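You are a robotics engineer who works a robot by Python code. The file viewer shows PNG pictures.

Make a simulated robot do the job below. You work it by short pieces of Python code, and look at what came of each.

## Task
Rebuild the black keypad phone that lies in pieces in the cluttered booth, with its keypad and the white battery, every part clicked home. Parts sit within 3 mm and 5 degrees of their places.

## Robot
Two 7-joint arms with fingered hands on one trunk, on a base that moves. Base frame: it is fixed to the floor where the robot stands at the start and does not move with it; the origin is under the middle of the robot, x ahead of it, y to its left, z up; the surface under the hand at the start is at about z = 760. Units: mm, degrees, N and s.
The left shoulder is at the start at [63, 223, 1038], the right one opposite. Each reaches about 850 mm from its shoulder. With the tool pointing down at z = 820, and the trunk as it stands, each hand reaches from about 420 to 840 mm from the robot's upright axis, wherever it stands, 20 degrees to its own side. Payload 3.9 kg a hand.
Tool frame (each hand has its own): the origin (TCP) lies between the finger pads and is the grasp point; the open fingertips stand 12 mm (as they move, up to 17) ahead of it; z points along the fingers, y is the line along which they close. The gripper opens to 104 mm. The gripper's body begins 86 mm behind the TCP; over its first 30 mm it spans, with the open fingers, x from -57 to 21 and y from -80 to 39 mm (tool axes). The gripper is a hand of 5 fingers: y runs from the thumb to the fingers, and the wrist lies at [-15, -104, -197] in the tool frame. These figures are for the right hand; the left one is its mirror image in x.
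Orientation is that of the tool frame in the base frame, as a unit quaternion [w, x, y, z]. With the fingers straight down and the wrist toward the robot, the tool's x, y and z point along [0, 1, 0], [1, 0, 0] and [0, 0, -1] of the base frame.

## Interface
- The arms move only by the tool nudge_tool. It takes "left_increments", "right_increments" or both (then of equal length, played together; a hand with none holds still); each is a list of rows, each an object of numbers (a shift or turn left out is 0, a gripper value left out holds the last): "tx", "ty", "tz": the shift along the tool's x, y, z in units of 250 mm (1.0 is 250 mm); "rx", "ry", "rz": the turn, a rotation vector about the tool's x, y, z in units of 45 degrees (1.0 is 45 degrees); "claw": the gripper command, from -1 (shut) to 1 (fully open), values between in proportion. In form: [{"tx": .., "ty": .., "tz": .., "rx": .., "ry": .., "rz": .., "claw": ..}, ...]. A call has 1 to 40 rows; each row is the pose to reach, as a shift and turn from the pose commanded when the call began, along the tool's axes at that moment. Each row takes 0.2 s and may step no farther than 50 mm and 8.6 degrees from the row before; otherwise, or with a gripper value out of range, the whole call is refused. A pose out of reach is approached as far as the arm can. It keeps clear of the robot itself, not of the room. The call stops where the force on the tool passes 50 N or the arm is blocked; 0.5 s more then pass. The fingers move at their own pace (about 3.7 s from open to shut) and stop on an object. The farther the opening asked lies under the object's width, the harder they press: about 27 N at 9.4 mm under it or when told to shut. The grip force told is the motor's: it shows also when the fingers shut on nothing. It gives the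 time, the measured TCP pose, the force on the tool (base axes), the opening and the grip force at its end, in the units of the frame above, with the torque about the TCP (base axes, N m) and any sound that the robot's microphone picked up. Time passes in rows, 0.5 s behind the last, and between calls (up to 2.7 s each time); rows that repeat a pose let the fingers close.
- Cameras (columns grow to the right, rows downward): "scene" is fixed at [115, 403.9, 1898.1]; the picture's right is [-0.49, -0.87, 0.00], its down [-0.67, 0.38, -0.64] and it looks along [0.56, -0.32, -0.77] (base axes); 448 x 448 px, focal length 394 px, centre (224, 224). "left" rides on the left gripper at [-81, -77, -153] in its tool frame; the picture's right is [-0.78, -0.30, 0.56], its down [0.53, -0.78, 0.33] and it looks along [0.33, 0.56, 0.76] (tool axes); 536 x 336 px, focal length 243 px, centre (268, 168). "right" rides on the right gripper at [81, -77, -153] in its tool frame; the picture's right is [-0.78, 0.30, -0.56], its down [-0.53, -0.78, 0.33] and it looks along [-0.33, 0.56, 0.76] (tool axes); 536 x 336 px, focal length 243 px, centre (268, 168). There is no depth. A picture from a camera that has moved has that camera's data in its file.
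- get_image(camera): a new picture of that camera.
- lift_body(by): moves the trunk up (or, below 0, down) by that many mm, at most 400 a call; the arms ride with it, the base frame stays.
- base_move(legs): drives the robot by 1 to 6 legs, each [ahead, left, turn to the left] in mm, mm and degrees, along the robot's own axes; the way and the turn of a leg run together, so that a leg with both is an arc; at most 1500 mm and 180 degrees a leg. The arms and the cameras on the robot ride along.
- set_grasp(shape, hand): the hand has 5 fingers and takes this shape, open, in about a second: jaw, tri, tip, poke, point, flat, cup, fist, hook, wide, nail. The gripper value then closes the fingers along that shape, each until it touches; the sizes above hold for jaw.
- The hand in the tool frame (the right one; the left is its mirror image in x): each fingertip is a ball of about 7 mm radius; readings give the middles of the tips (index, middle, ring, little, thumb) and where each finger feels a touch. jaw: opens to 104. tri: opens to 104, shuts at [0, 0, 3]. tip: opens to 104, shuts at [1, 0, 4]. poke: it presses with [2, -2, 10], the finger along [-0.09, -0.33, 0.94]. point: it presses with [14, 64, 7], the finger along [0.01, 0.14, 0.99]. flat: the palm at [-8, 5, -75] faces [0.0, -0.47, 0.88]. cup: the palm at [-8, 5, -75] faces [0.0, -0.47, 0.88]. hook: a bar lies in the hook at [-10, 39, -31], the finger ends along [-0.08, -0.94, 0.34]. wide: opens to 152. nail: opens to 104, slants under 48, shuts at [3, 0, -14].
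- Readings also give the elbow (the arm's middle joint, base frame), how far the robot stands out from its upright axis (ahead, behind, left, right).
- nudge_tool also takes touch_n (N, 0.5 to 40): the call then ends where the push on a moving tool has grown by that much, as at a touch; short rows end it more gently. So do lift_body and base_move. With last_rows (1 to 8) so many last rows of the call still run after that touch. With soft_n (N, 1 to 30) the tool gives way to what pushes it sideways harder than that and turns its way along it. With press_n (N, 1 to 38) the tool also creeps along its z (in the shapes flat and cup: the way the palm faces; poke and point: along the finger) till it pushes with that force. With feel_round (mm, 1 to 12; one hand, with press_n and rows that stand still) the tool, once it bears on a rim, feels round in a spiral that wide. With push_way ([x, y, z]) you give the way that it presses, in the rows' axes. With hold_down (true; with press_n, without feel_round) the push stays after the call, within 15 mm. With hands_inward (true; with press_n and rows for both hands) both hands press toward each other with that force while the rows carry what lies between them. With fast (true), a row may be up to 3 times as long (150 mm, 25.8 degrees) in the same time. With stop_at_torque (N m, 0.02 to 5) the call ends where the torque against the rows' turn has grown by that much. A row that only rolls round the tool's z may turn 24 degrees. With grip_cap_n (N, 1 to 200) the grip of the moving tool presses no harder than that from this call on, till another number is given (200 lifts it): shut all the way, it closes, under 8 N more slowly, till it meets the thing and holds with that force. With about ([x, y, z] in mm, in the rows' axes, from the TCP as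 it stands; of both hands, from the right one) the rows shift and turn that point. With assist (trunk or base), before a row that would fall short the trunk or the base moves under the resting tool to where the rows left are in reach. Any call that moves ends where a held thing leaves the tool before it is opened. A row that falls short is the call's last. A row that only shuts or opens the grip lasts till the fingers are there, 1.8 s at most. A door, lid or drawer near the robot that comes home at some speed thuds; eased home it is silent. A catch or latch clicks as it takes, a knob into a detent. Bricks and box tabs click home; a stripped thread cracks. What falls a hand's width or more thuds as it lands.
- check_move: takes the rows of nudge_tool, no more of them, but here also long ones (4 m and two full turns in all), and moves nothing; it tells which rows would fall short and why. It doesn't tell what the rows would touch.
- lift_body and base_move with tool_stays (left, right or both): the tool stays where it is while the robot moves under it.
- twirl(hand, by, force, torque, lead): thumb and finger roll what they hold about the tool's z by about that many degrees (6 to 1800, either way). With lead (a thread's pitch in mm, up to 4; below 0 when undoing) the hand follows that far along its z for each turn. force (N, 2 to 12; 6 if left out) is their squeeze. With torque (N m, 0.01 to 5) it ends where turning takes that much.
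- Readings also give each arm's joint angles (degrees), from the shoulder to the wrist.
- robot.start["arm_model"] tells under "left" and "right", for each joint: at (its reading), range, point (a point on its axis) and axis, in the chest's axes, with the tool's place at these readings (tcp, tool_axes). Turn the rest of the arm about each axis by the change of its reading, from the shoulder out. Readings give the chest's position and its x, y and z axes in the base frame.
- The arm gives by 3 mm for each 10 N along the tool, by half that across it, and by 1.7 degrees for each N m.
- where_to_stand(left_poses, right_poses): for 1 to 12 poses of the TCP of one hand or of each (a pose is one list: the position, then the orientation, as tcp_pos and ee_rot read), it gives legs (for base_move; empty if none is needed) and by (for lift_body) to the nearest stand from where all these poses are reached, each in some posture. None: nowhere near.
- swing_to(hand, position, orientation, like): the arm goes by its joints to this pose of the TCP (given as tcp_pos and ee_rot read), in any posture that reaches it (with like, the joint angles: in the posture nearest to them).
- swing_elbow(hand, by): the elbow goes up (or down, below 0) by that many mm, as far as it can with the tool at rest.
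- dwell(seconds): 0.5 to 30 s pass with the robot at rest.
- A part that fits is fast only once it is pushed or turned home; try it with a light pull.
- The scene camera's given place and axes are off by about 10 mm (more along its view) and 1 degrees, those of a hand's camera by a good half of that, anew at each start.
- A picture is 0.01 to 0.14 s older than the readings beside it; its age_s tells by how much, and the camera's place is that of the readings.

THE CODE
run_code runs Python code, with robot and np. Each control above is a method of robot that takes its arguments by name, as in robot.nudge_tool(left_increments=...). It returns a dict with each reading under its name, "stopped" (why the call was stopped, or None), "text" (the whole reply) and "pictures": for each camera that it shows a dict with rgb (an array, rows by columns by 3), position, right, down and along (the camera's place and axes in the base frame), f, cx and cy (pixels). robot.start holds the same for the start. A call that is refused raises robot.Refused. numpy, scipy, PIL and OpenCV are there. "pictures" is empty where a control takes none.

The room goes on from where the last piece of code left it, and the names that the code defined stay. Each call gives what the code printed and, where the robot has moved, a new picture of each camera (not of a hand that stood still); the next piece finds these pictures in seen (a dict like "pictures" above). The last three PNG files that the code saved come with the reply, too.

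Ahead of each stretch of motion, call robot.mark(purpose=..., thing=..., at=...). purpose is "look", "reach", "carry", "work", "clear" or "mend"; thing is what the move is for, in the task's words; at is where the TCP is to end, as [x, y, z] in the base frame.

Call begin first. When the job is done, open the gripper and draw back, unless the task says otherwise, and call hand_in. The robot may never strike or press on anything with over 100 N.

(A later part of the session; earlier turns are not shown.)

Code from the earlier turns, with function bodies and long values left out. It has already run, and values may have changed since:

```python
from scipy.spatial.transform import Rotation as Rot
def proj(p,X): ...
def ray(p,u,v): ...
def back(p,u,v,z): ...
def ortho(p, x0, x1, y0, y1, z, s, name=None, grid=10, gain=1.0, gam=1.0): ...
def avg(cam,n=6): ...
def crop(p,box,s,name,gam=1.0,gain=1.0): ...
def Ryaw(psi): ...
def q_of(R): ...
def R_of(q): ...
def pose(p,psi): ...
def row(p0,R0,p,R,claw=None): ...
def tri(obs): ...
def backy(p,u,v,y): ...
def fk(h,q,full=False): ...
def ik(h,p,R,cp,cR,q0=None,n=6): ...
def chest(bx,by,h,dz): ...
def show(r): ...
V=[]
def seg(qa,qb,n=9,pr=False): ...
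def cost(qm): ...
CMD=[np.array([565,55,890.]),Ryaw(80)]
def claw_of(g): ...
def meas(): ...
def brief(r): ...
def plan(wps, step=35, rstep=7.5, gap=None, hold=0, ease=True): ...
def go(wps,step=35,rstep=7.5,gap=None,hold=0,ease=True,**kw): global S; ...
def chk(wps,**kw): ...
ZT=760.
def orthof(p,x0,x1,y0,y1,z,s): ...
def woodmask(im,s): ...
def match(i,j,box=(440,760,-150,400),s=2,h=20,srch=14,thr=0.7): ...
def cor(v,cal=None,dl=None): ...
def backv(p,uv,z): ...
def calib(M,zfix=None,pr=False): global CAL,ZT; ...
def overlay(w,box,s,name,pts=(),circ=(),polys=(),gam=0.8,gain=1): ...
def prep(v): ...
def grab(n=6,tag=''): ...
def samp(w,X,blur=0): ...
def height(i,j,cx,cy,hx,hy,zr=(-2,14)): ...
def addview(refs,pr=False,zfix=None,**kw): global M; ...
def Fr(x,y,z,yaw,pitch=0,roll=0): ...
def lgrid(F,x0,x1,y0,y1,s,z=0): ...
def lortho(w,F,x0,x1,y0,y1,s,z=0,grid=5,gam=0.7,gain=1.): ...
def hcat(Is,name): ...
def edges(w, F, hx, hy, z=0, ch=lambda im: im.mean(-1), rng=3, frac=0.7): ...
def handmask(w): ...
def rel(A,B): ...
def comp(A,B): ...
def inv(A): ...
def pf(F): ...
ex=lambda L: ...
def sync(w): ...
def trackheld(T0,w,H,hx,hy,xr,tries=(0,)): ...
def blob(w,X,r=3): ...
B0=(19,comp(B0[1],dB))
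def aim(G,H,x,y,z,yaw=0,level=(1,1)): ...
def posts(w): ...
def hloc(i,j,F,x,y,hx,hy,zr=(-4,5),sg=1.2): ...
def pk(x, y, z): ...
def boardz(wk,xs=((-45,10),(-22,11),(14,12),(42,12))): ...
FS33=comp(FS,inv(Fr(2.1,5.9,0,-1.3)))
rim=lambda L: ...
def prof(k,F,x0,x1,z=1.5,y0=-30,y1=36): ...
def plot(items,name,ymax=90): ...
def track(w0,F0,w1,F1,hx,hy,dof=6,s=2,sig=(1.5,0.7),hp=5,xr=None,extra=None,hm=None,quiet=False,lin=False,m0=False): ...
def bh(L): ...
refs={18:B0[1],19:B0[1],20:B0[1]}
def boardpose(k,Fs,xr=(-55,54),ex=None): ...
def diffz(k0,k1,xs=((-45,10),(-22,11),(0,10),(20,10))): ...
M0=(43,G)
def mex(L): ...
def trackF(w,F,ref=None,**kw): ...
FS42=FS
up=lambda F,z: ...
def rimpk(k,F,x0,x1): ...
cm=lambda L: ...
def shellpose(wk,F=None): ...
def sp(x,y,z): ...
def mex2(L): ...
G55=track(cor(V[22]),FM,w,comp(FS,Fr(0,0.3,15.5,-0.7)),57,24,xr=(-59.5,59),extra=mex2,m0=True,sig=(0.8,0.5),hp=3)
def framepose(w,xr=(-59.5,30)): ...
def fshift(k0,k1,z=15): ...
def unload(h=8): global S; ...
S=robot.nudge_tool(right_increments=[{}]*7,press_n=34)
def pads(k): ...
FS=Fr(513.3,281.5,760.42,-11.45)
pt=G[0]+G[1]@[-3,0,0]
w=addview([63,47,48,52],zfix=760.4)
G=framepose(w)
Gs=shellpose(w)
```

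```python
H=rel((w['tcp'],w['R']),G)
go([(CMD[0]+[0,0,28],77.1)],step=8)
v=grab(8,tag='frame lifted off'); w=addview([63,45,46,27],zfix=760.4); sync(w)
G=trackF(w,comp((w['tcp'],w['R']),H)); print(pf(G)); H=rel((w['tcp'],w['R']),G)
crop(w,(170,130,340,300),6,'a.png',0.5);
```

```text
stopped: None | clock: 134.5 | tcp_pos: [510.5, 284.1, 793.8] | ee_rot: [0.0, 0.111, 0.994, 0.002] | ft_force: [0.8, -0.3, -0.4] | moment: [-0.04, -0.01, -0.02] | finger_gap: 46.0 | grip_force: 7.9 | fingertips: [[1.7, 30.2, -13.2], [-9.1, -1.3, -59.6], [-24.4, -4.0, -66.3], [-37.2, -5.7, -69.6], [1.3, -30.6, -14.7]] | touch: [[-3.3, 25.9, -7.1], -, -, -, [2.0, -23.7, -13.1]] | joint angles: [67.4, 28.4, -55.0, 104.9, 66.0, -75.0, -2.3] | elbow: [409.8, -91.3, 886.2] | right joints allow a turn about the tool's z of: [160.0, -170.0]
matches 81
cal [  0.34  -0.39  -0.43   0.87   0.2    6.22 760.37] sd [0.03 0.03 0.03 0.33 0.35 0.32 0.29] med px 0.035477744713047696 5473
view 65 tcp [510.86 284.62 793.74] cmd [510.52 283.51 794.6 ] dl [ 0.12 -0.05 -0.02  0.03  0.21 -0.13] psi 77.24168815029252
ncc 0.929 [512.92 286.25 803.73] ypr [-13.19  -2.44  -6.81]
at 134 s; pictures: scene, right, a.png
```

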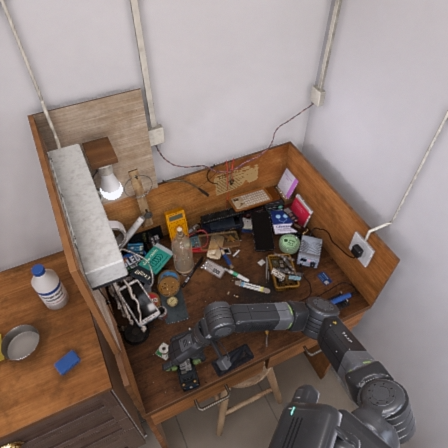

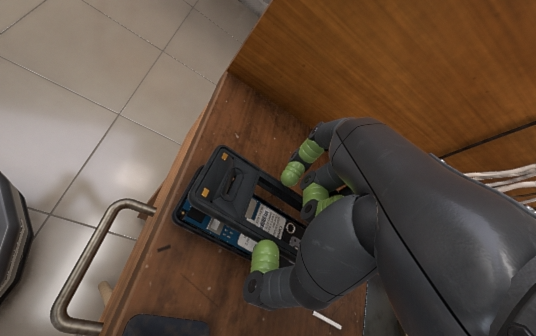

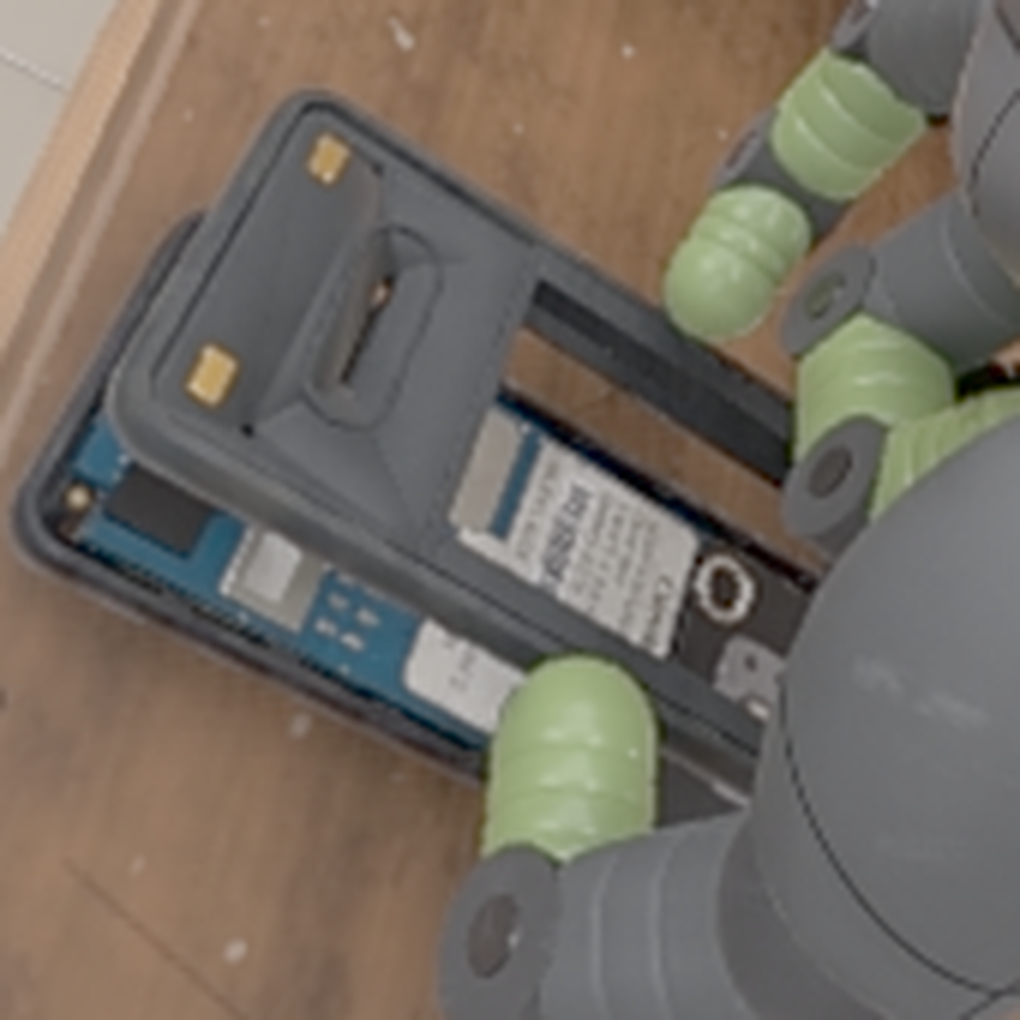

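```python
robot.mark(purpose='mend',thing='rear frame',at=[691,151,759])
go([([600,218,800],77),([688,153,785],77),([691,151,770],77,14)],step=32)
v=grab(8,tag='frame back'); w=addview([43,44,18],zfix=760.4); sync(w)
G=trackF(w,comp((w['tcp'],w['R']),H)); print(pf(G)); H=rel((w['tcp'],w['R']),G)
crop(w,(150,100,400,330),4.5,'a.png',0.6);
```

```text
stopped: None | clock: 136.8 | tcp_pos: [690.6, 151.4, 772.3] | ee_rot: [0.004, 0.114, 0.994, -0.002] | ft_force: [-0.3, 0.3, -0.5] | moment: [-0.01, 0.03, -0.03] | finger_gap: 46.2 | grip_force: 8.2 | fingertips: [[1.7, 30.2, -13.2], [-9.1, -1.3, -59.6], [-24.4, -4.0, -66.3], [-37.2, -5.7, -69.6], [1.5, -29.2, -13.6]] | touch: [[-3.4, 26.6, -6.4], -, -, -, [0.7, -24.4, -13.3]] | joint angles: [73.2, 31.0, -47.2, 64.5, 81.4, -75.2, -44.2] | elbow: [420.2, -103.1, 916.2] | right joints allow a turn about the tool's z of: [180.0, -40.0]
matches 216
cal [  0.34  -0.39  -0.43   0.89   0.21   6.22 760.37] sd [0.03 0.03 0.03 0.33 0.35 0.32 0.29] med px 0.035354756299730505 5689
view 66 tcp [690.71 150.89 771.92] cmd [691. 151. 770.] dl [ 0.07  0.06 -0.03 -0.12 -0.21  0.15] psi 76.93549418332563
ncc 0.936 [692.69 152.48 781.97] ypr [-13.53  -2.82  -7.32]
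at 137 s; pictures: scene, right, a.png
```

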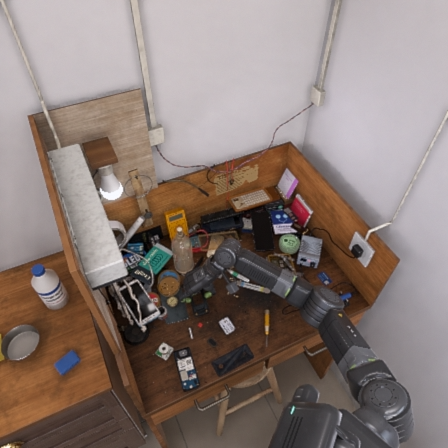

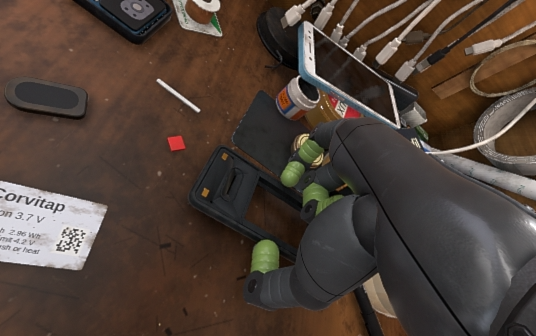

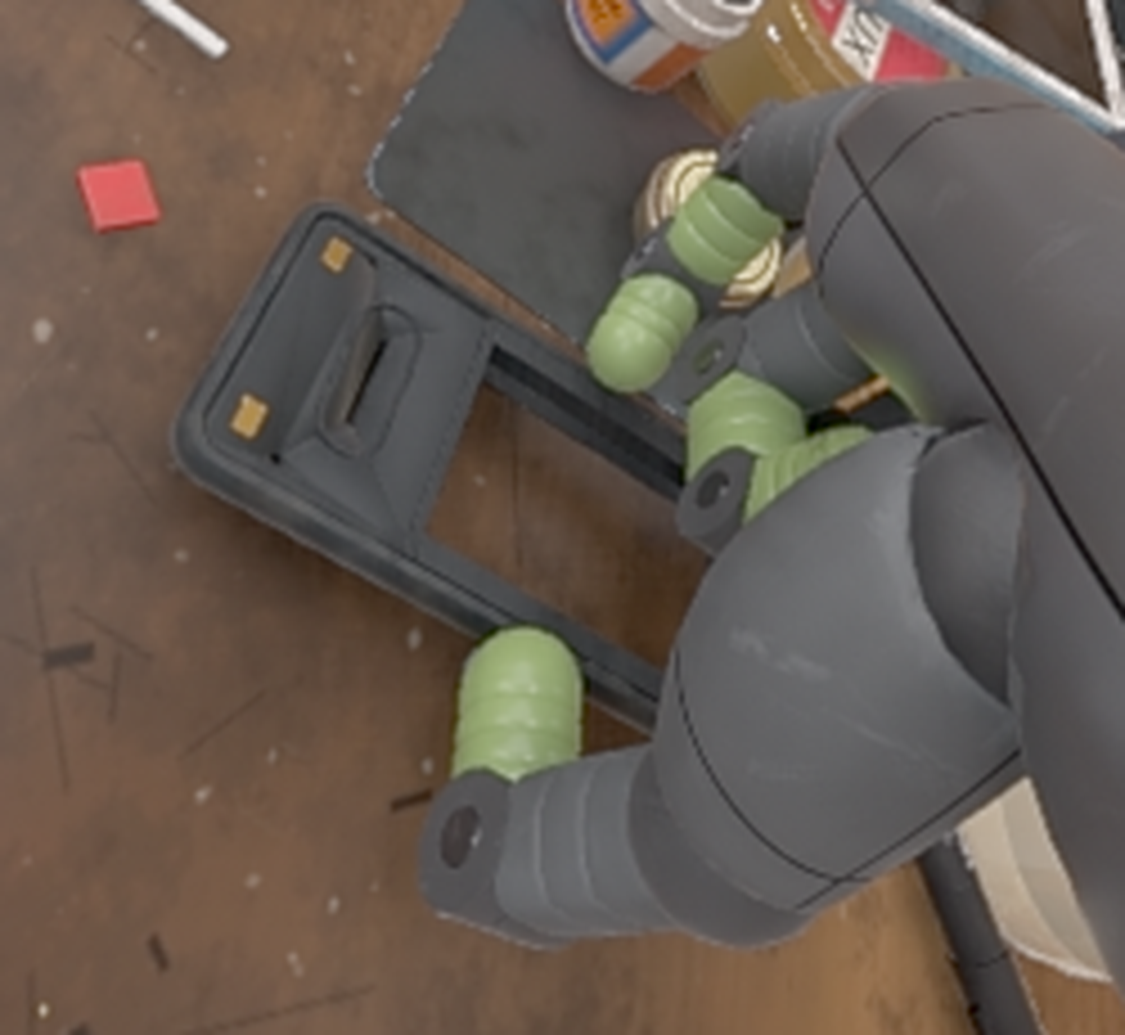

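```python
go([([691,151,758.5],77)],step=6,touch_n=2)
p0=np.array(S['right_tcp_pos'])
go([([691,151,p0[2]+3.5],77)],step=2,gap=59,hold=1)
v=grab(8,tag='frame set aside'); w=addview([43,44,66],zfix=760.4); sync(w)
G=trackF(w,Fr(693,152,765.72,-13.5)); print(pf(G))
crop(w,(150,100,400,330),4.5,'a.png',0.6);
```

```text
stopped: None | clock: 138.6 | tcp_pos: [690.1, 150.0, 758.0] | ee_rot: [-0.001, 0.114, 0.994, -0.001] | ft_force: [-0.5, -0.9, 0.6] | moment: [-0.02, 0.0, -0.02] | finger_gap: 44.0 | grip_force: 8.4 | fingertips: [[0.9, 29.3, -13.4], [-9.1, -1.3, -59.6], [-24.4, -4.0, -66.3], [-37.2, -5.7, -69.6], [1.5, -29.2, -13.6]] | touch: [[-2.9, 25.9, -7.7], -, -, -, [1.6, -24.7, -13.3]] | joint angles: [72.1, 30.6, -47.2, 63.3, 81.5, -74.3, -45.5] | elbow: [418.3, -100.6, 909.3] | right joints allow a turn about the tool's z of: [170.0, -40.0]
stopped: None | clock: 139.7 | tcp_pos: [691.1, 151.2, 761.5] | ee_rot: [0.0, 0.114, 0.994, 0.0] | ft_force: [0.7, 0.3, 4.4] | moment: [-0.02, 0.0, 0.03] | finger_gap: 57.5 | grip_force: 0.0 | fingertips: [[-0.5, 35.5, -5.9], [-8.7, -3.2, -52.7], [-24.6, -6.5, -61.7], [-36.2, -7.4, -66.1], [0.4, -37.3, -6.9]] | touch: [[2.8, 34.7, 1.7], -, -, -, [-4.2, -34.6, 1.5]] | joint angles: [72.4, 30.6, -47.1, 63.3, 81.5, -74.5, -45.4] | elbow: [421.2, -101.7, 914.4] | right joints allow a turn about the tool's z of: [170.0, -40.0]
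matches 215
cal [  0.34  -0.39  -0.43   0.89   0.22   6.21 760.37] sd [0.03 0.03 0.03 0.33 0.35 0.32 0.29] med px 0.03544232114815765 5904
view 67 tcp [690.9  150.82 762.09] cmd [691.  151.  761.5] dl [ 0.04 -0.03  0.04 -0.26  0.24 -0.07] psi 76.93276822239599
ncc 0.975 [693.16 151.43 765.18] ypr [-13.    -0.01   0.44]
at 140 s; pictures: scene, right, a.png
```

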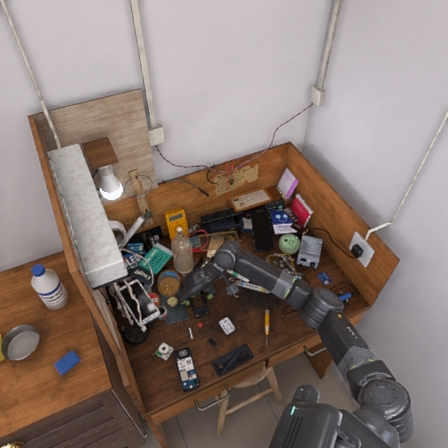

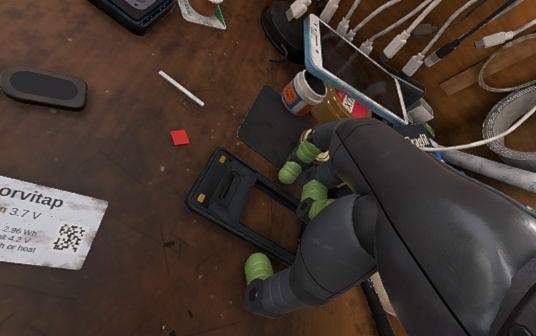

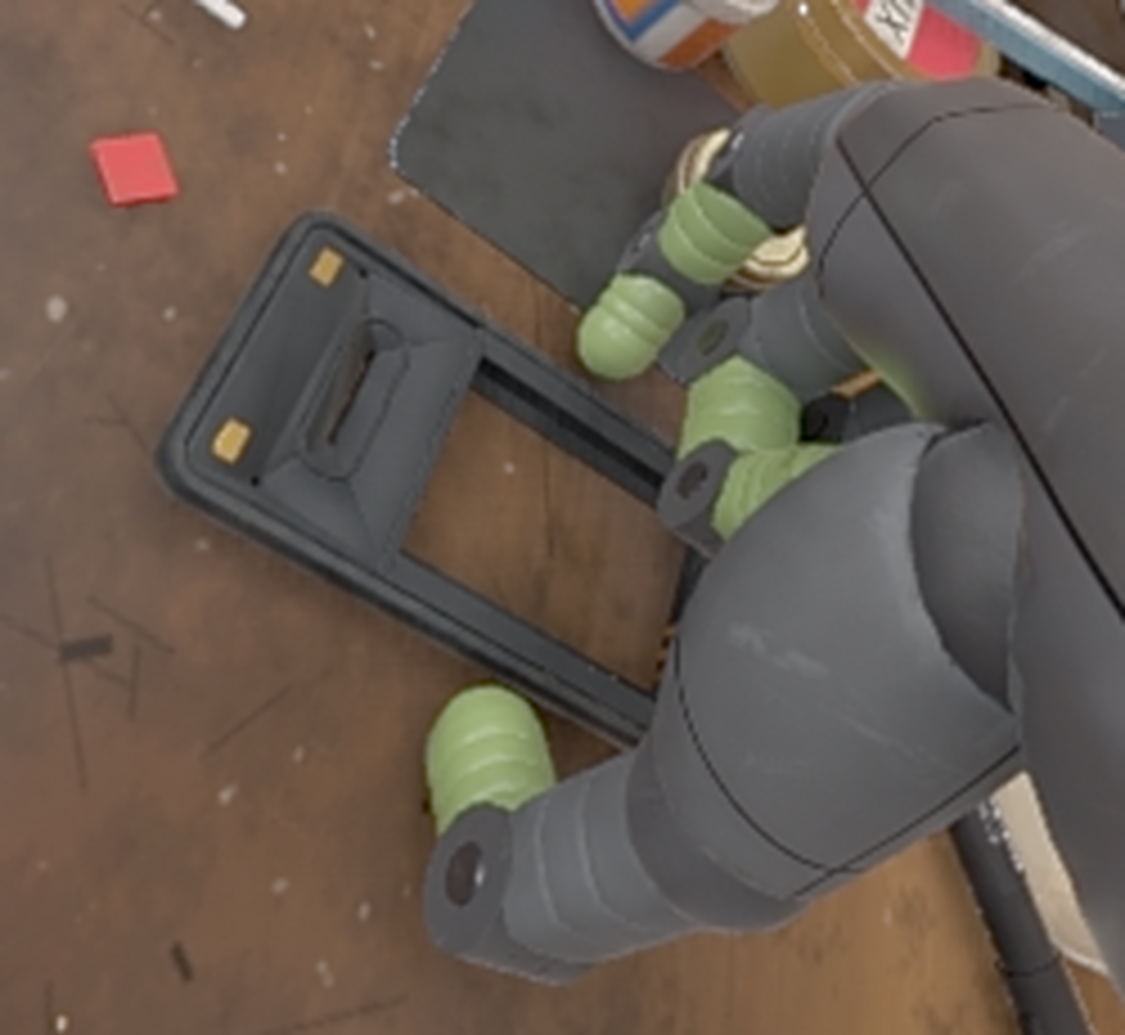

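```python
FM2=G
robot.mark(purpose='mend',thing='main board',at=[570,262,790])
go([([690,152,784],77,14),([640,195,795],77),([570,262,790],78.3)],step=32)
v=grab(10,tag='shell with board 3'); w=addview([36,42,55,33],zfix=760.4); sync(w)
FS=Fr(513.48,281.94,760.42,-11.78)
print(posts(w))
boardpose(len(V)-1,FS)
hcat([lortho(w,FS,-66,66,-32,32,7,z=7,gam=0.55),lortho(cor(V[42]),FS42,-66,66,-32,32,7,z=7,gam=0.55)],'a.png')
crop(w,(90,90,290,260),6.5,'b.png',0.55);
```

```text
stopped: None | clock: 141.8 | tcp_pos: [567.5, 259.6, 790.6] | ee_rot: [0.0, 0.103, 0.995, 0.0] | ft_force: [-0.4, -0.1, 0.4] | moment: [0.0, -0.02, 0.0] | finger_gap: 58.6 | grip_force: 0.0 | fingertips: [[0.2, 37.0, -6.7], [-9.5, -4.5, -47.9], [-25.2, -7.0, -56.3], [-36.3, -7.0, -61.5], [0.4, -37.3, -6.9]] | joint angles: [69.1, 29.0, -52.8, 93.5, 71.8, -74.0, -15.0] | elbow: [415.5, -93.3, 894.8] | right joints allow a turn about the tool's z of: [190.0, -140.0]
matches 207
cal [  0.34  -0.39  -0.43   0.87   0.21   6.23 760.37] sd [0.03 0.03 0.03 0.33 0.35 0.32 0.29] med px 0.03511992736303875 6111
view 68 tcp [568.01 260.53 790.11] cmd [570. 262. 790.] dl [ 0.03 -0.06  0.03  0.51  0.44 -0.37] psi 78.27543656236192
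[[-55.99, 19.73], [-55.97, -18.36]]
68 shell with board 3
[[-0.35  0.72  7.6  -0.56  0.19  0.22  0.96]
 [-0.43  0.63  7.76 -0.72 -0.01 -0.12  0.98]
 [-0.46  0.58  7.75 -0.76 -0.03 -0.22  0.98]
 [-0.44  0.59  7.87 -0.71 -0.18 -0.23  0.99]
 [-0.41  0.29  8.42 -0.34  0.25  0.38  0.91]]
at 142 s; pictures: scene, right, a.png, b.png
```

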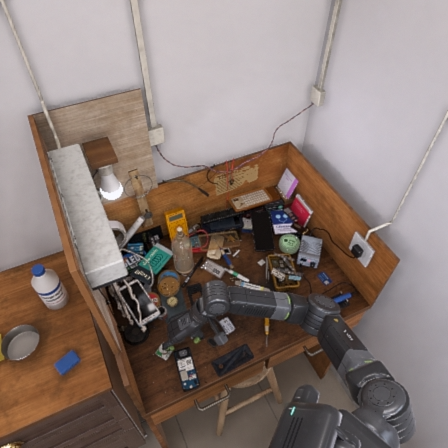

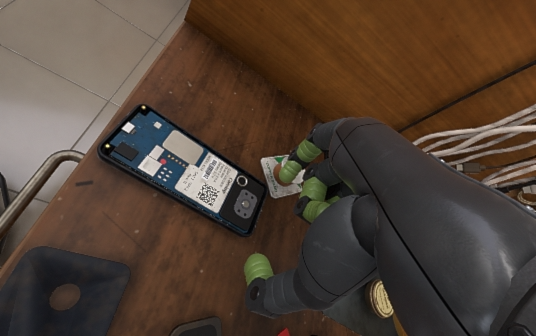

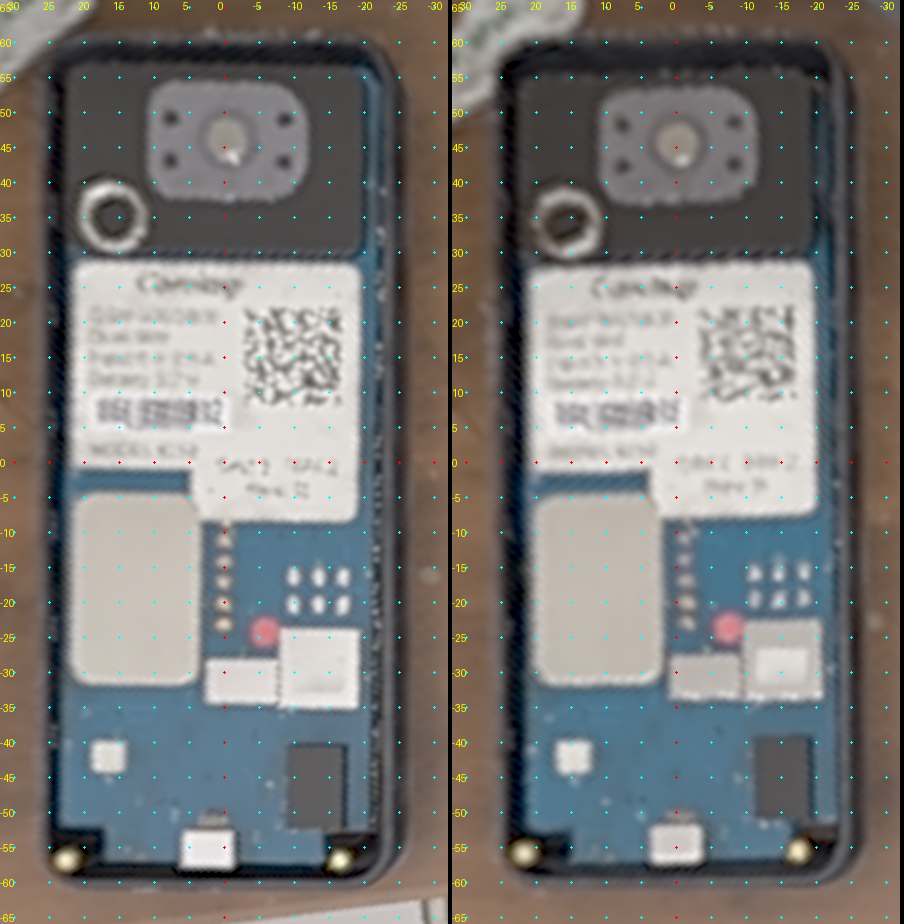

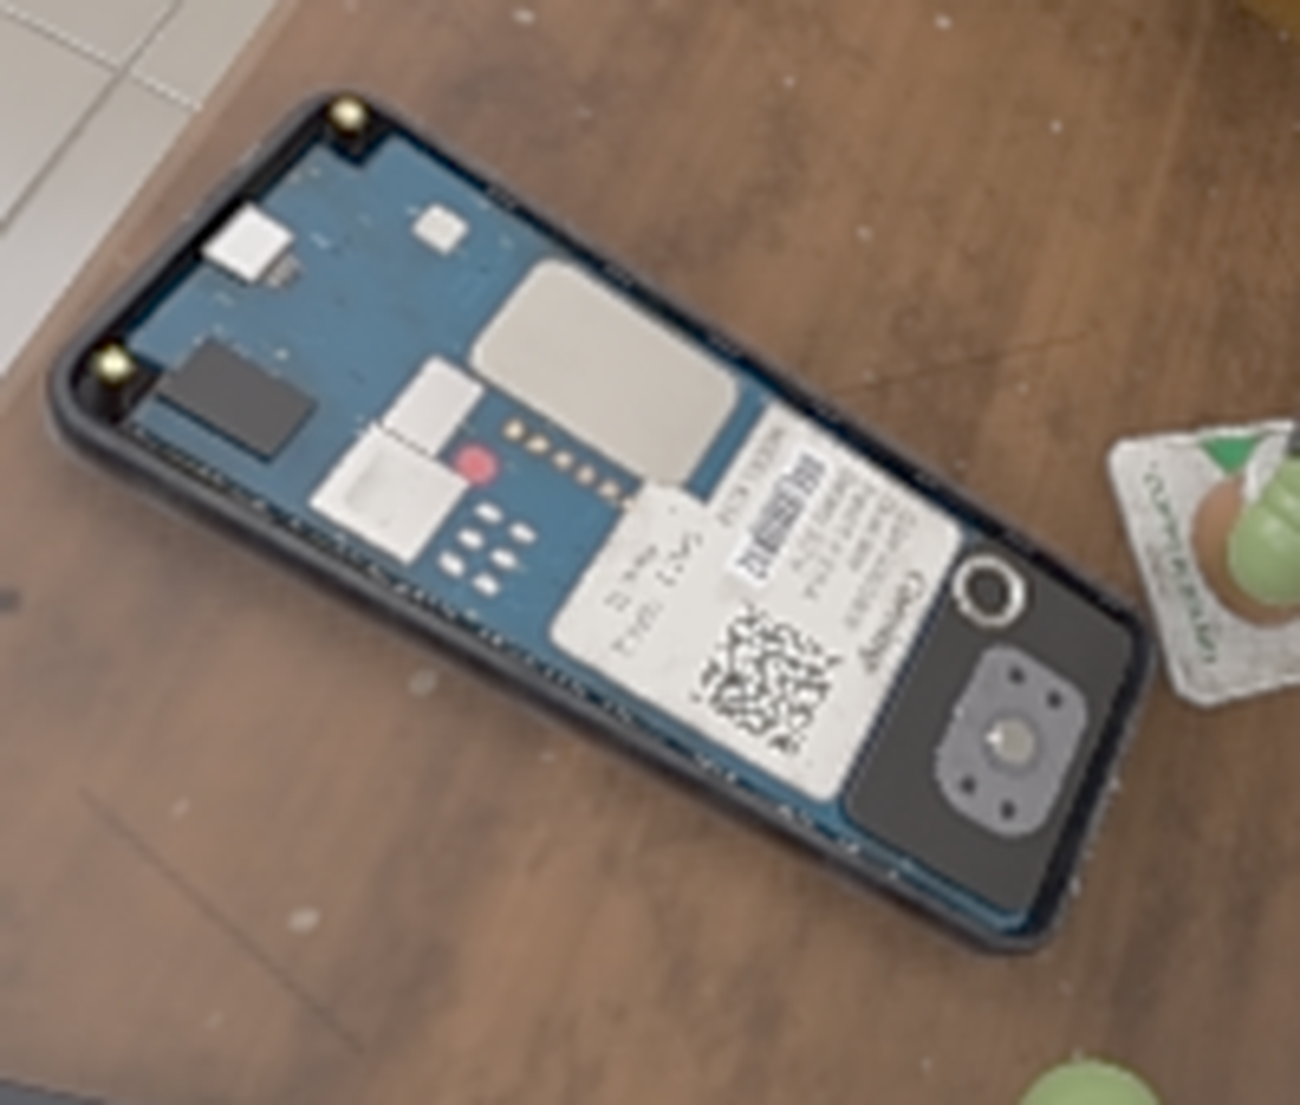

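```python
for r_,F_ in refs.items(): print(r_,pf(F_),F_[0][2]-ZT)
def bp(k,Fs,xr=(-55,54),ex=None):
    out=[]
    for r_,F_ in list(refs.items())[:4]:
        G=track(cor(V[r_]),F_,cor(V[k]),comp(Fs,Fr(0,0.3,7,0)),55,20.5,xr=xr,sig=(2.5,1.5,1.0),hm=bh,quiet=True,lin=True,m0=True,extra=ex)
        out.append(np.r_[G[0]-[0,0,ZT],Rot.from_matrix(G[1]).as_euler('ZYX',degrees=True),track.ncc])
    o=np.array(out); print(k,V[k]['tag'].ljust(22),np.median(o,0).round(2),'sd',o.std(0)[[2,4,5]].round(2)); return np.median(o,0)
for k in (30,31,32,33,34,35,36): bp(k,FS33)
for k in (37,38,39,40,41,42): bp(k,Fr(516,279.5,760.42,-6.2))
bp(68,FS);
```

```text
18 [709.23  96.17 763.42] ypr [-10.45   0.     0.  ] 3.050832828121429
19 [709.23  96.17 763.42] ypr [-10.45   0.     0.  ] 3.050832828121429
20 [709.23  96.17 763.42] ypr [-10.45   0.     0.  ] 3.050832828121429
23 [659.53  84.26 763.42] ypr [-10.19   0.     0.  ] 3.0542191742572413
24 [659.53  84.26 763.42] ypr [-10.19   0.     0.  ] 3.0542191742572413
30 board at rim           [514.82 278.4   10.13  -4.6   -3.82  -0.66   0.97] sd [0.19 0.11 0.06]
31 board released         [515.07 277.8    6.95  -4.59  -0.5    0.25   0.96] sd [0.17 0.11 0.06]
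32 board pressed          [515.08 277.99   5.79  -3.95  -0.13   0.29   0.8 ] sd [0.49 0.68 0.15]
33 shell with board       [515.23 277.45   6.11  -4.76   1.3   -0.25   0.98] sd [0.11 0.17 0.09]
34 board pressed bottom   [515.12 279.05  -0.94  -2.82   8.89   0.95   0.63] sd [0.6  0.31 0.19]
35 board eased            [516.29 283.45 -11.13  -6.91  17.83 -16.18   0.52] sd [1.4  0.54 0.41]
36 over board top         [517.3  282.65   7.63  -6.01  -0.12   0.     0.98] sd [0.06 0.24 0.11]
37 top 2.5N               [517.24 282.3    7.6   -5.69   3.07  -0.05   0.98] sd [0.04 0.16 0.16]
38 top 6N                 [516.86 282.04   6.37  -5.73   1.9   -0.1    0.98] sd [0.03 0.16 0.1 ]
39 top released           [516.89 281.86   6.4   -5.78   1.78  -0.18   0.98] sd [0.05 0.19 0.14]
40 mid 2.5N               [516.99 281.8    6.26  -5.81   1.42  -0.82   0.79] sd [0.16 0.12 0.13]
41 mid eased              [517.01 281.75   6.45  -6.17   1.48  -0.97   0.79] sd [0.42 0.43 0.34]
42 shell with board 2     [516.98 281.89   6.36  -5.87   1.63  -0.09   0.98] sd [0.03 0.12 0.12]
68 shell with board 3     [513.18 282.63   7.79 -12.49  -0.01  -0.15   0.98] sd [0.1  0.13 0.19]
at 142 s; pictures: none, as the robot has not moved
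```

```python
def fp(k,F,xr=(-59.5,12)):
    out=[]
    for r_,F_ in ((43,M0[1]),(67,Fr(FM2[0][0]-0.27,FM2[0][1]-0.2,765.72,-13.0))):
        G=track(cor(V[r_]),F_,cor(V[k]),F,57,24,xr=xr,extra=mex,m0=True,sig=(1.5,0.8,0.5),hp=3,quiet=True)
        out.append(np.r_[G[0]-[0,0,ZT],Rot.from_matrix(G[1]).as_euler('ZYX',degrees=True),track.ncc])
    G=track(cor(V[55]),G55,cor(V[k]),F,57,24,xr=(-59.5,59),extra=mex2,m0=True,sig=(1.5,0.8,0.5),hp=3,quiet=True)
    out.append(np.r_[G[0]-[0,0,ZT],Rot.from_matrix(G[1]).as_euler('ZYX',degrees=True),track.ncc])
    print(k,V[k]['tag']); print(np.array(out).round(2))
for k in (48,49,50,53,54): fp(k,Fr(513,283,775,-7.6))
for k in (55,56,57,58): fp(k,Fr(512.5,281,775,-9))
for k in (63,): fp(k,Fr(513.4,282.8,775,-12.9))
```

```text
48 frame on
[[514.04 283.33  15.17  -8.     0.24  -0.56   0.95]
 [513.96 282.98  16.04  -7.91   0.4   -1.34   0.94]
 [514.15 283.21  14.67  -8.41  -0.33   0.42   0.98]]
49 frame press
[[513.43 283.46  14.46  -8.75   0.48  -0.25   0.95]
 [513.34 283.43  14.58  -8.64   0.68  -0.45   0.94]
 [513.54 283.6   13.4   -9.15  -0.07   1.13   0.98]]
50 frame press2
[[513.43 283.59  14.24  -8.8    0.45  -0.14   0.95]
 [513.34 283.29  15.    -8.68   0.64  -0.85   0.94]
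 [513.55 283.53  13.6   -9.17  -0.02   0.92   0.98]]
53 frame near2
[[512.85 281.78  17.69  -7.12  -0.85  -1.14   0.94]
 [512.78 281.63  18.12  -7.01  -0.66  -1.62   0.93]
 [512.95 281.82  16.78  -7.56  -1.46   0.18   0.98]]
54 frame on2
[[513.23 281.8   15.18  -8.7    0.52  -0.34   0.95]
 [513.15 281.59  15.69  -8.64   0.62  -0.77   0.94]
 [513.35 281.82  14.36  -9.09  -0.     0.88   0.98]]
55 frame free
[[512.95 281.03  16.06  -9.11   0.32  -0.56   0.95]
 [512.89 280.94  16.31  -9.02   0.5   -0.85   0.94]
 [513.   280.96  15.49  -9.51  -0.24   0.45   1.  ]]
56 frame top 20N
[[513.06 281.73  13.97  -9.2    0.63   0.05   0.95]
 [513.   281.59  14.3   -9.11   0.8   -0.3    0.94]
 [513.13 281.45  13.94  -9.6    0.1    0.57   0.97]]
57 frame top 34N
[[513.09 281.59  14.28  -9.13   0.63  -0.13   0.96]
 [513.04 281.45  14.6   -9.01   0.82  -0.51   0.95]
 [513.16 281.38  14.1   -9.51   0.11   0.46   0.97]]
58 frame top released
[[512.64 280.94  14.45  -9.4    0.2   -0.16   0.95]
 [512.53 281.06  14.24  -9.37   0.27  -0.05   0.94]
 [512.67 280.87  13.97  -9.81  -0.43   0.77   0.97]]
63 frame regrip hover
[[512.95 282.64  15.34 -12.84   0.03   0.11   0.97]
 [512.63 282.34  16.15 -12.86  -0.03  -0.52   0.97]
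 [513.51 282.92  13.85 -12.96  -0.     1.62   0.95]]
at 142 s; pictures: none, as the robot has not moved
```

```python
ft=[('usb',-54,1,4,5),('chip',-42,16,4,4),('blk',-46,-15,7,6),('sd',-29,-14,7,7),('sim',-18,-14,4,6),('dots',-17,-1,7,2.5),('txt',-3,-10,4,7),('bar',6,9,4,11),('qr',15,-12,7,7),('logo',23,5,4,10),('ring',35,15,6,6),('spk',46,-1,9,12)]
print(' '*8,[f[0] for f in ft])
for i,j,F_ in ((19,18,B0[1]),(20,18,B0[1]),(19,3,B0[1]),(23,24,refs[23])):
    print(i,j,[hloc(i,j,F_,x,y,hx,hy,sg=2.0) for n,x,y,hx,hy in ft])
Fb=Fr(513.18,282.63,ZT+7.7,-12.49)
for i,j in ((68,65),(68,64),(68,66)):
    print(i,j,[hloc(i,j,Fb,x,y,hx,hy,sg=2.0) for n,x,y,hx,hy in ft])
Fb=Fr(516.98,281.89,ZT+6.36,-5.87)
for i,j in ((39,42),(39,41),(42,41),(39,45),(39,46)):
    print(i,j,[hloc(i,j,Fb,x,y,hx,hy,sg=2.0) for n,x,y,hx,hy in ft])
crop(cor(V[23]),(100,110,300,300),6,'a.png',0.55)
crop(cor(V[66]),(50,0,200,60),8,'b.png',0.5)
crop(cor(V[27]),(170,140,320,290),7,'c.png',0.5);
```

```text
['usb', 'chip', 'blk', 'sd', 'sim', 'dots', 'txt', 'bar', 'qr', 'logo', 'ring', 'spk']
19 18 ['3.25(0.96)', '3.15(0.99)', '2.25(0.97)', '3.10(0.94)', '2.20(0.92)', '2.25(0.89)', '3.00(0.98)', '3.25(0.96)', '3.50(0.71)', '2.60(0.97)', '4.65(0.91)', '4.45(0.77)']
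20 18 ['3.30(0.96)', '2.90(0.99)', '2.30(0.97)', '3.00(0.95)', '2.15(0.93)', '2.15(0.90)', '3.20(0.98)', '3.00(0.96)', '3.30(0.74)', '2.35(0.94)', '5.25(0.93)', '4.35(0.76)']
19 3 ['4.15(0.97)', '3.35(0.95)', '2.00(0.89)', '1.60(0.84)', '5.75(0.13)', '6.10(0.24)', '3.55(-0.36)', '8.00(0.02)', '2.10(-0.31)', '-0.90(0.23)', '-0.95(0.38)', '3.10(0.11)']
23 24 ['3.80(0.97)', '3.25(0.99)', '2.70(0.96)', '2.75(0.86)', '2.40(0.93)', '2.05(0.97)', '3.70(0.95)', '3.85(0.93)', '3.60(0.75)', '2.45(0.24)', '1.50(0.13)', '1.90(0.34)']
68 65 ['3.75(0.20)', '12.65(0.12)', '5.85(0.70)', '6.55(0.62)', '7.45(0.57)', '12.65(0.14)', '7.30(0.27)', '7.45(0.13)', '7.30(-0.06)', '7.40(0.09)', '10.25(0.95)', '7.20(0.04)']
68 64 ['6.65(0.63)', '3.70(-0.09)', '6.80(0.32)', '11.20(0.28)', '4.80(0.22)', '3.85(0.50)', '6.45(-0.22)', '6.50(-0.09)', '4.25(-0.08)', '6.00(0.25)', '4.40(0.16)', '6.60(0.30)']
68 66 ['3.70(-0.00)', '3.70(-0.00)', '3.70(-0.00)', '3.70(0.00)', '3.70(-0.00)', '3.70(-0.00)', '3.70(0.00)', '3.70(-0.00)', '3.70(-0.00)', '3.70(-0.00)', '7.50(0.00)', '7.00(0.60)']
39 42 ['9.41(1.00)', '8.76(1.00)', '6.71(0.97)', '8.31(0.97)', '5.91(0.91)', '6.31(0.92)', '7.91(0.98)', '7.01(0.99)', '7.41(0.88)', '7.46(0.98)', '9.96(0.94)', '7.41(0.52)']
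39 41 ['9.31(0.99)', '8.76(1.00)', '6.71(0.94)', '7.26(0.90)', '6.71(0.90)', '5.81(0.91)', '7.36(0.76)', '2.36(0.08)', '9.16(0.56)', '11.31(0.00)', '11.31(0.07)', '4.96(-0.08)']
42 41 ['9.61(0.99)', '8.71(1.00)', '7.36(0.98)', '6.26(0.97)', '7.01(0.82)', '5.81(0.89)', '7.51(0.79)', '2.36(0.02)', '6.91(0.72)', '11.31(-0.07)', '11.31(-0.02)', '3.46(-0.32)']
39 45 ['2.36(0.24)', '9.66(0.39)', '11.31(0.41)', '11.31(0.01)', '11.31(0.17)', '5.26(0.13)', '7.56(-0.19)', '2.36(0.04)', '5.21(0.25)', '11.31(0.60)', '2.36(0.65)', '2.36(0.15)']
39 46 ['11.31(-0.28)', '2.36(0.25)', '11.31(-0.19)', '11.31(0.08)', '10.06(-0.21)', '2.46(0.04)', '11.16(-0.33)', '2.36(-0.31)', '11.31(0.12)', '11.31(0.60)', '2.36(-0.15)', '2.36(0.16)']
at 142 s; pictures: a.png, b.png, c.png
```

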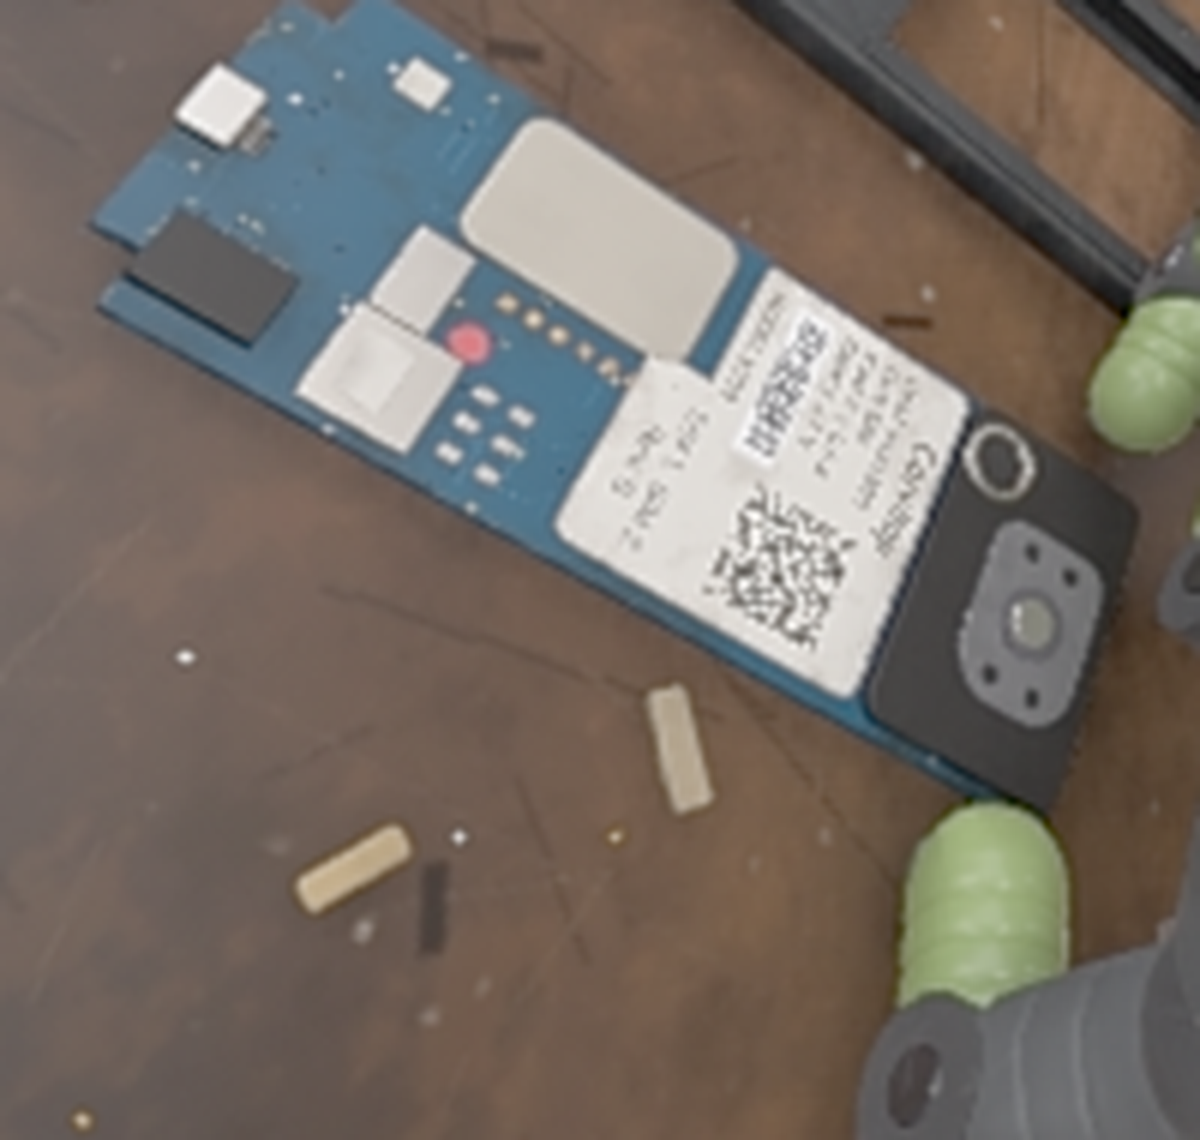

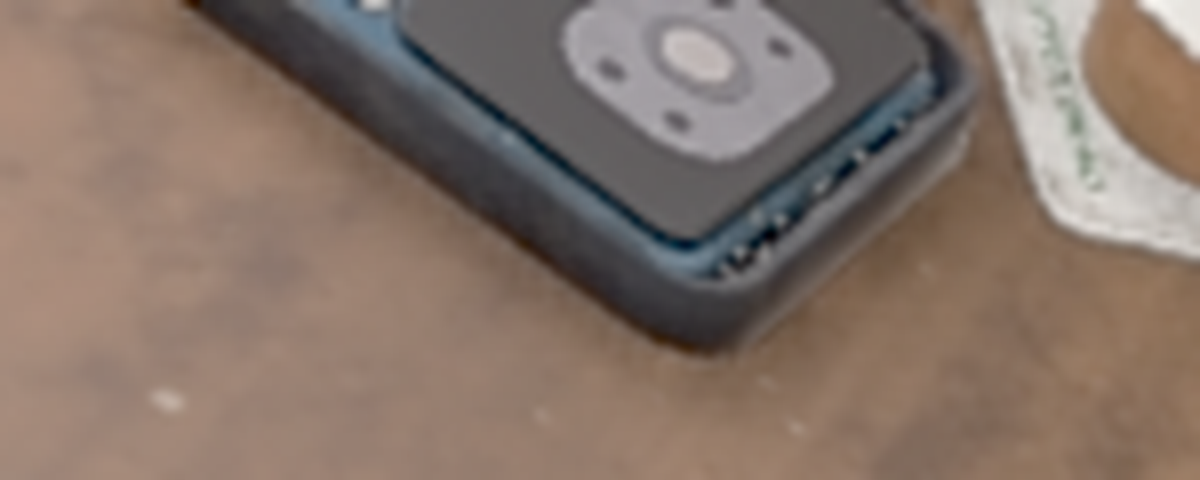

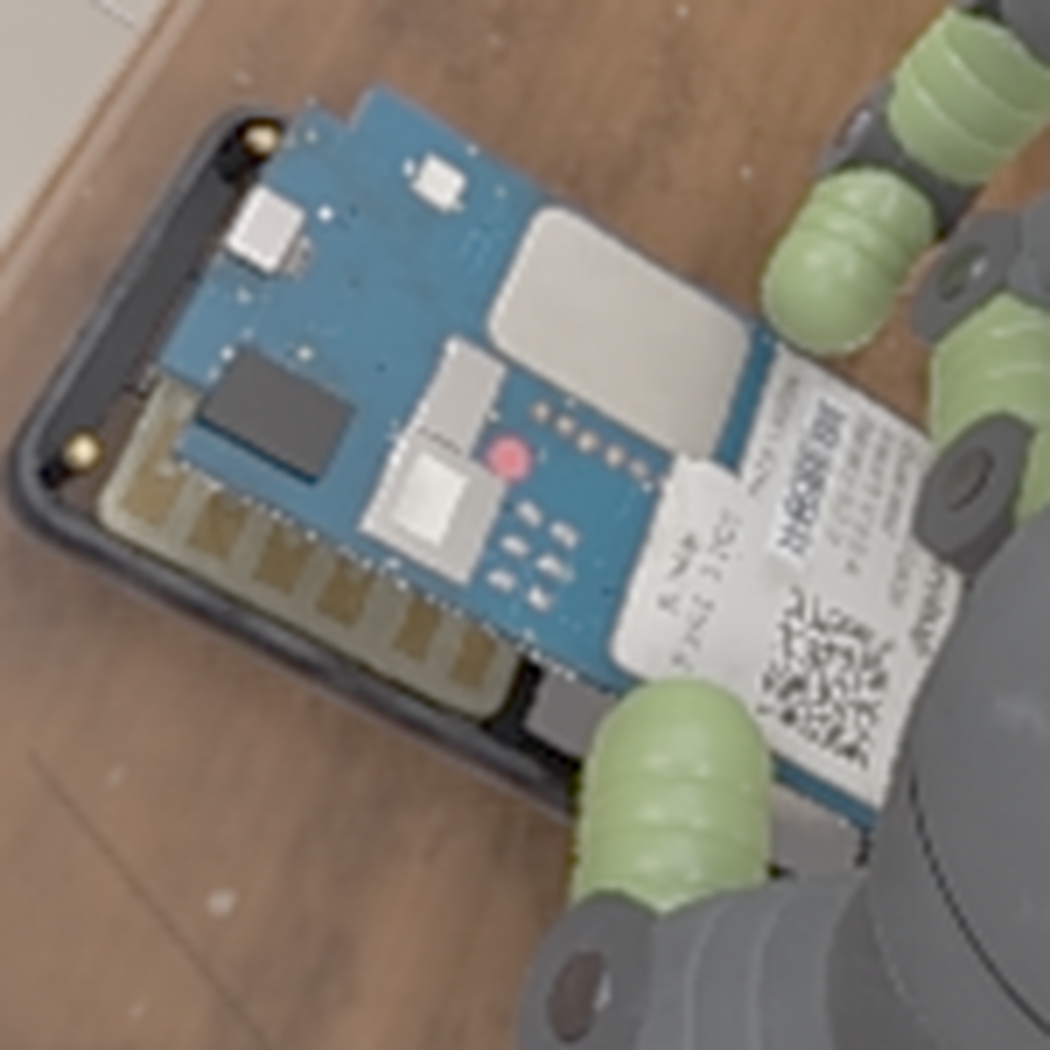

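```python
FS=Fr(513.5,282.5,760.42,-11.9)
robot.mark(purpose='work',thing='main board',at=sp(2,0,761).tolist())
go([(sp(14,0,780),78.2),(sp(2,0,768),78.2,10)],step=20,gap=0,hold=2,grip_cap_n=12)
v=grab(8,tag='board hover shut'); w=addview([63,65,27,31],zfix=760.4); sync(w)
print(posts(w)); bp(len(V)-1,FS,xr=(-55,0))
crop(w,(170,140,340,290),7,'a.png',0.55);
```

```text
stopped: None | clock: 143.9 | tcp_pos: [516.8, 282.1, 768.1] | ee_rot: [0.0, 0.103, 0.995, 0.0] | ft_force: [0.2, 0.1, -0.2] | mean force: [0.2, 0.17, -0.44] | moment: [0.04, -0.03, -0.01] | finger_gap: 8.1 | grip_force: 0.1 | fingertips: [[4.2, 8.1, -12.8], [-9.5, -4.5, -47.9], [-25.2, -7.0, -56.3], [-36.3, -7.0, -61.5], [4.0, -14.7, -13.9]] | joint angles: [64.8, 28.4, -55.5, 102.3, 65.4, -72.6, -6.4] | elbow: [403.4, -93.5, 873.2] | right joints allow a turn about the tool's z of: [170.0, -160.0]
matches 107
cal [  0.34  -0.39  -0.44   0.86   0.21   6.22 760.37] sd [0.03 0.03 0.03 0.33 0.35 0.32 0.29] med px 0.034987668452878574 6218
view 69 tcp [517.12 282.26 767.56] cmd [515.46 282.09 768.  ] dl [ 0.04 -0.04  0.04 -0.19  0.28 -0.19] psi 78.29332087536324
[[-55.92, 18.9], [-55.73, -19.06]]
69 board hover shut       [513.84 283.33   6.26 -12.17   0.38   0.33   0.95] sd [0.34 0.12 0.08]
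at 144 s; pictures: scene, right, a.png
```

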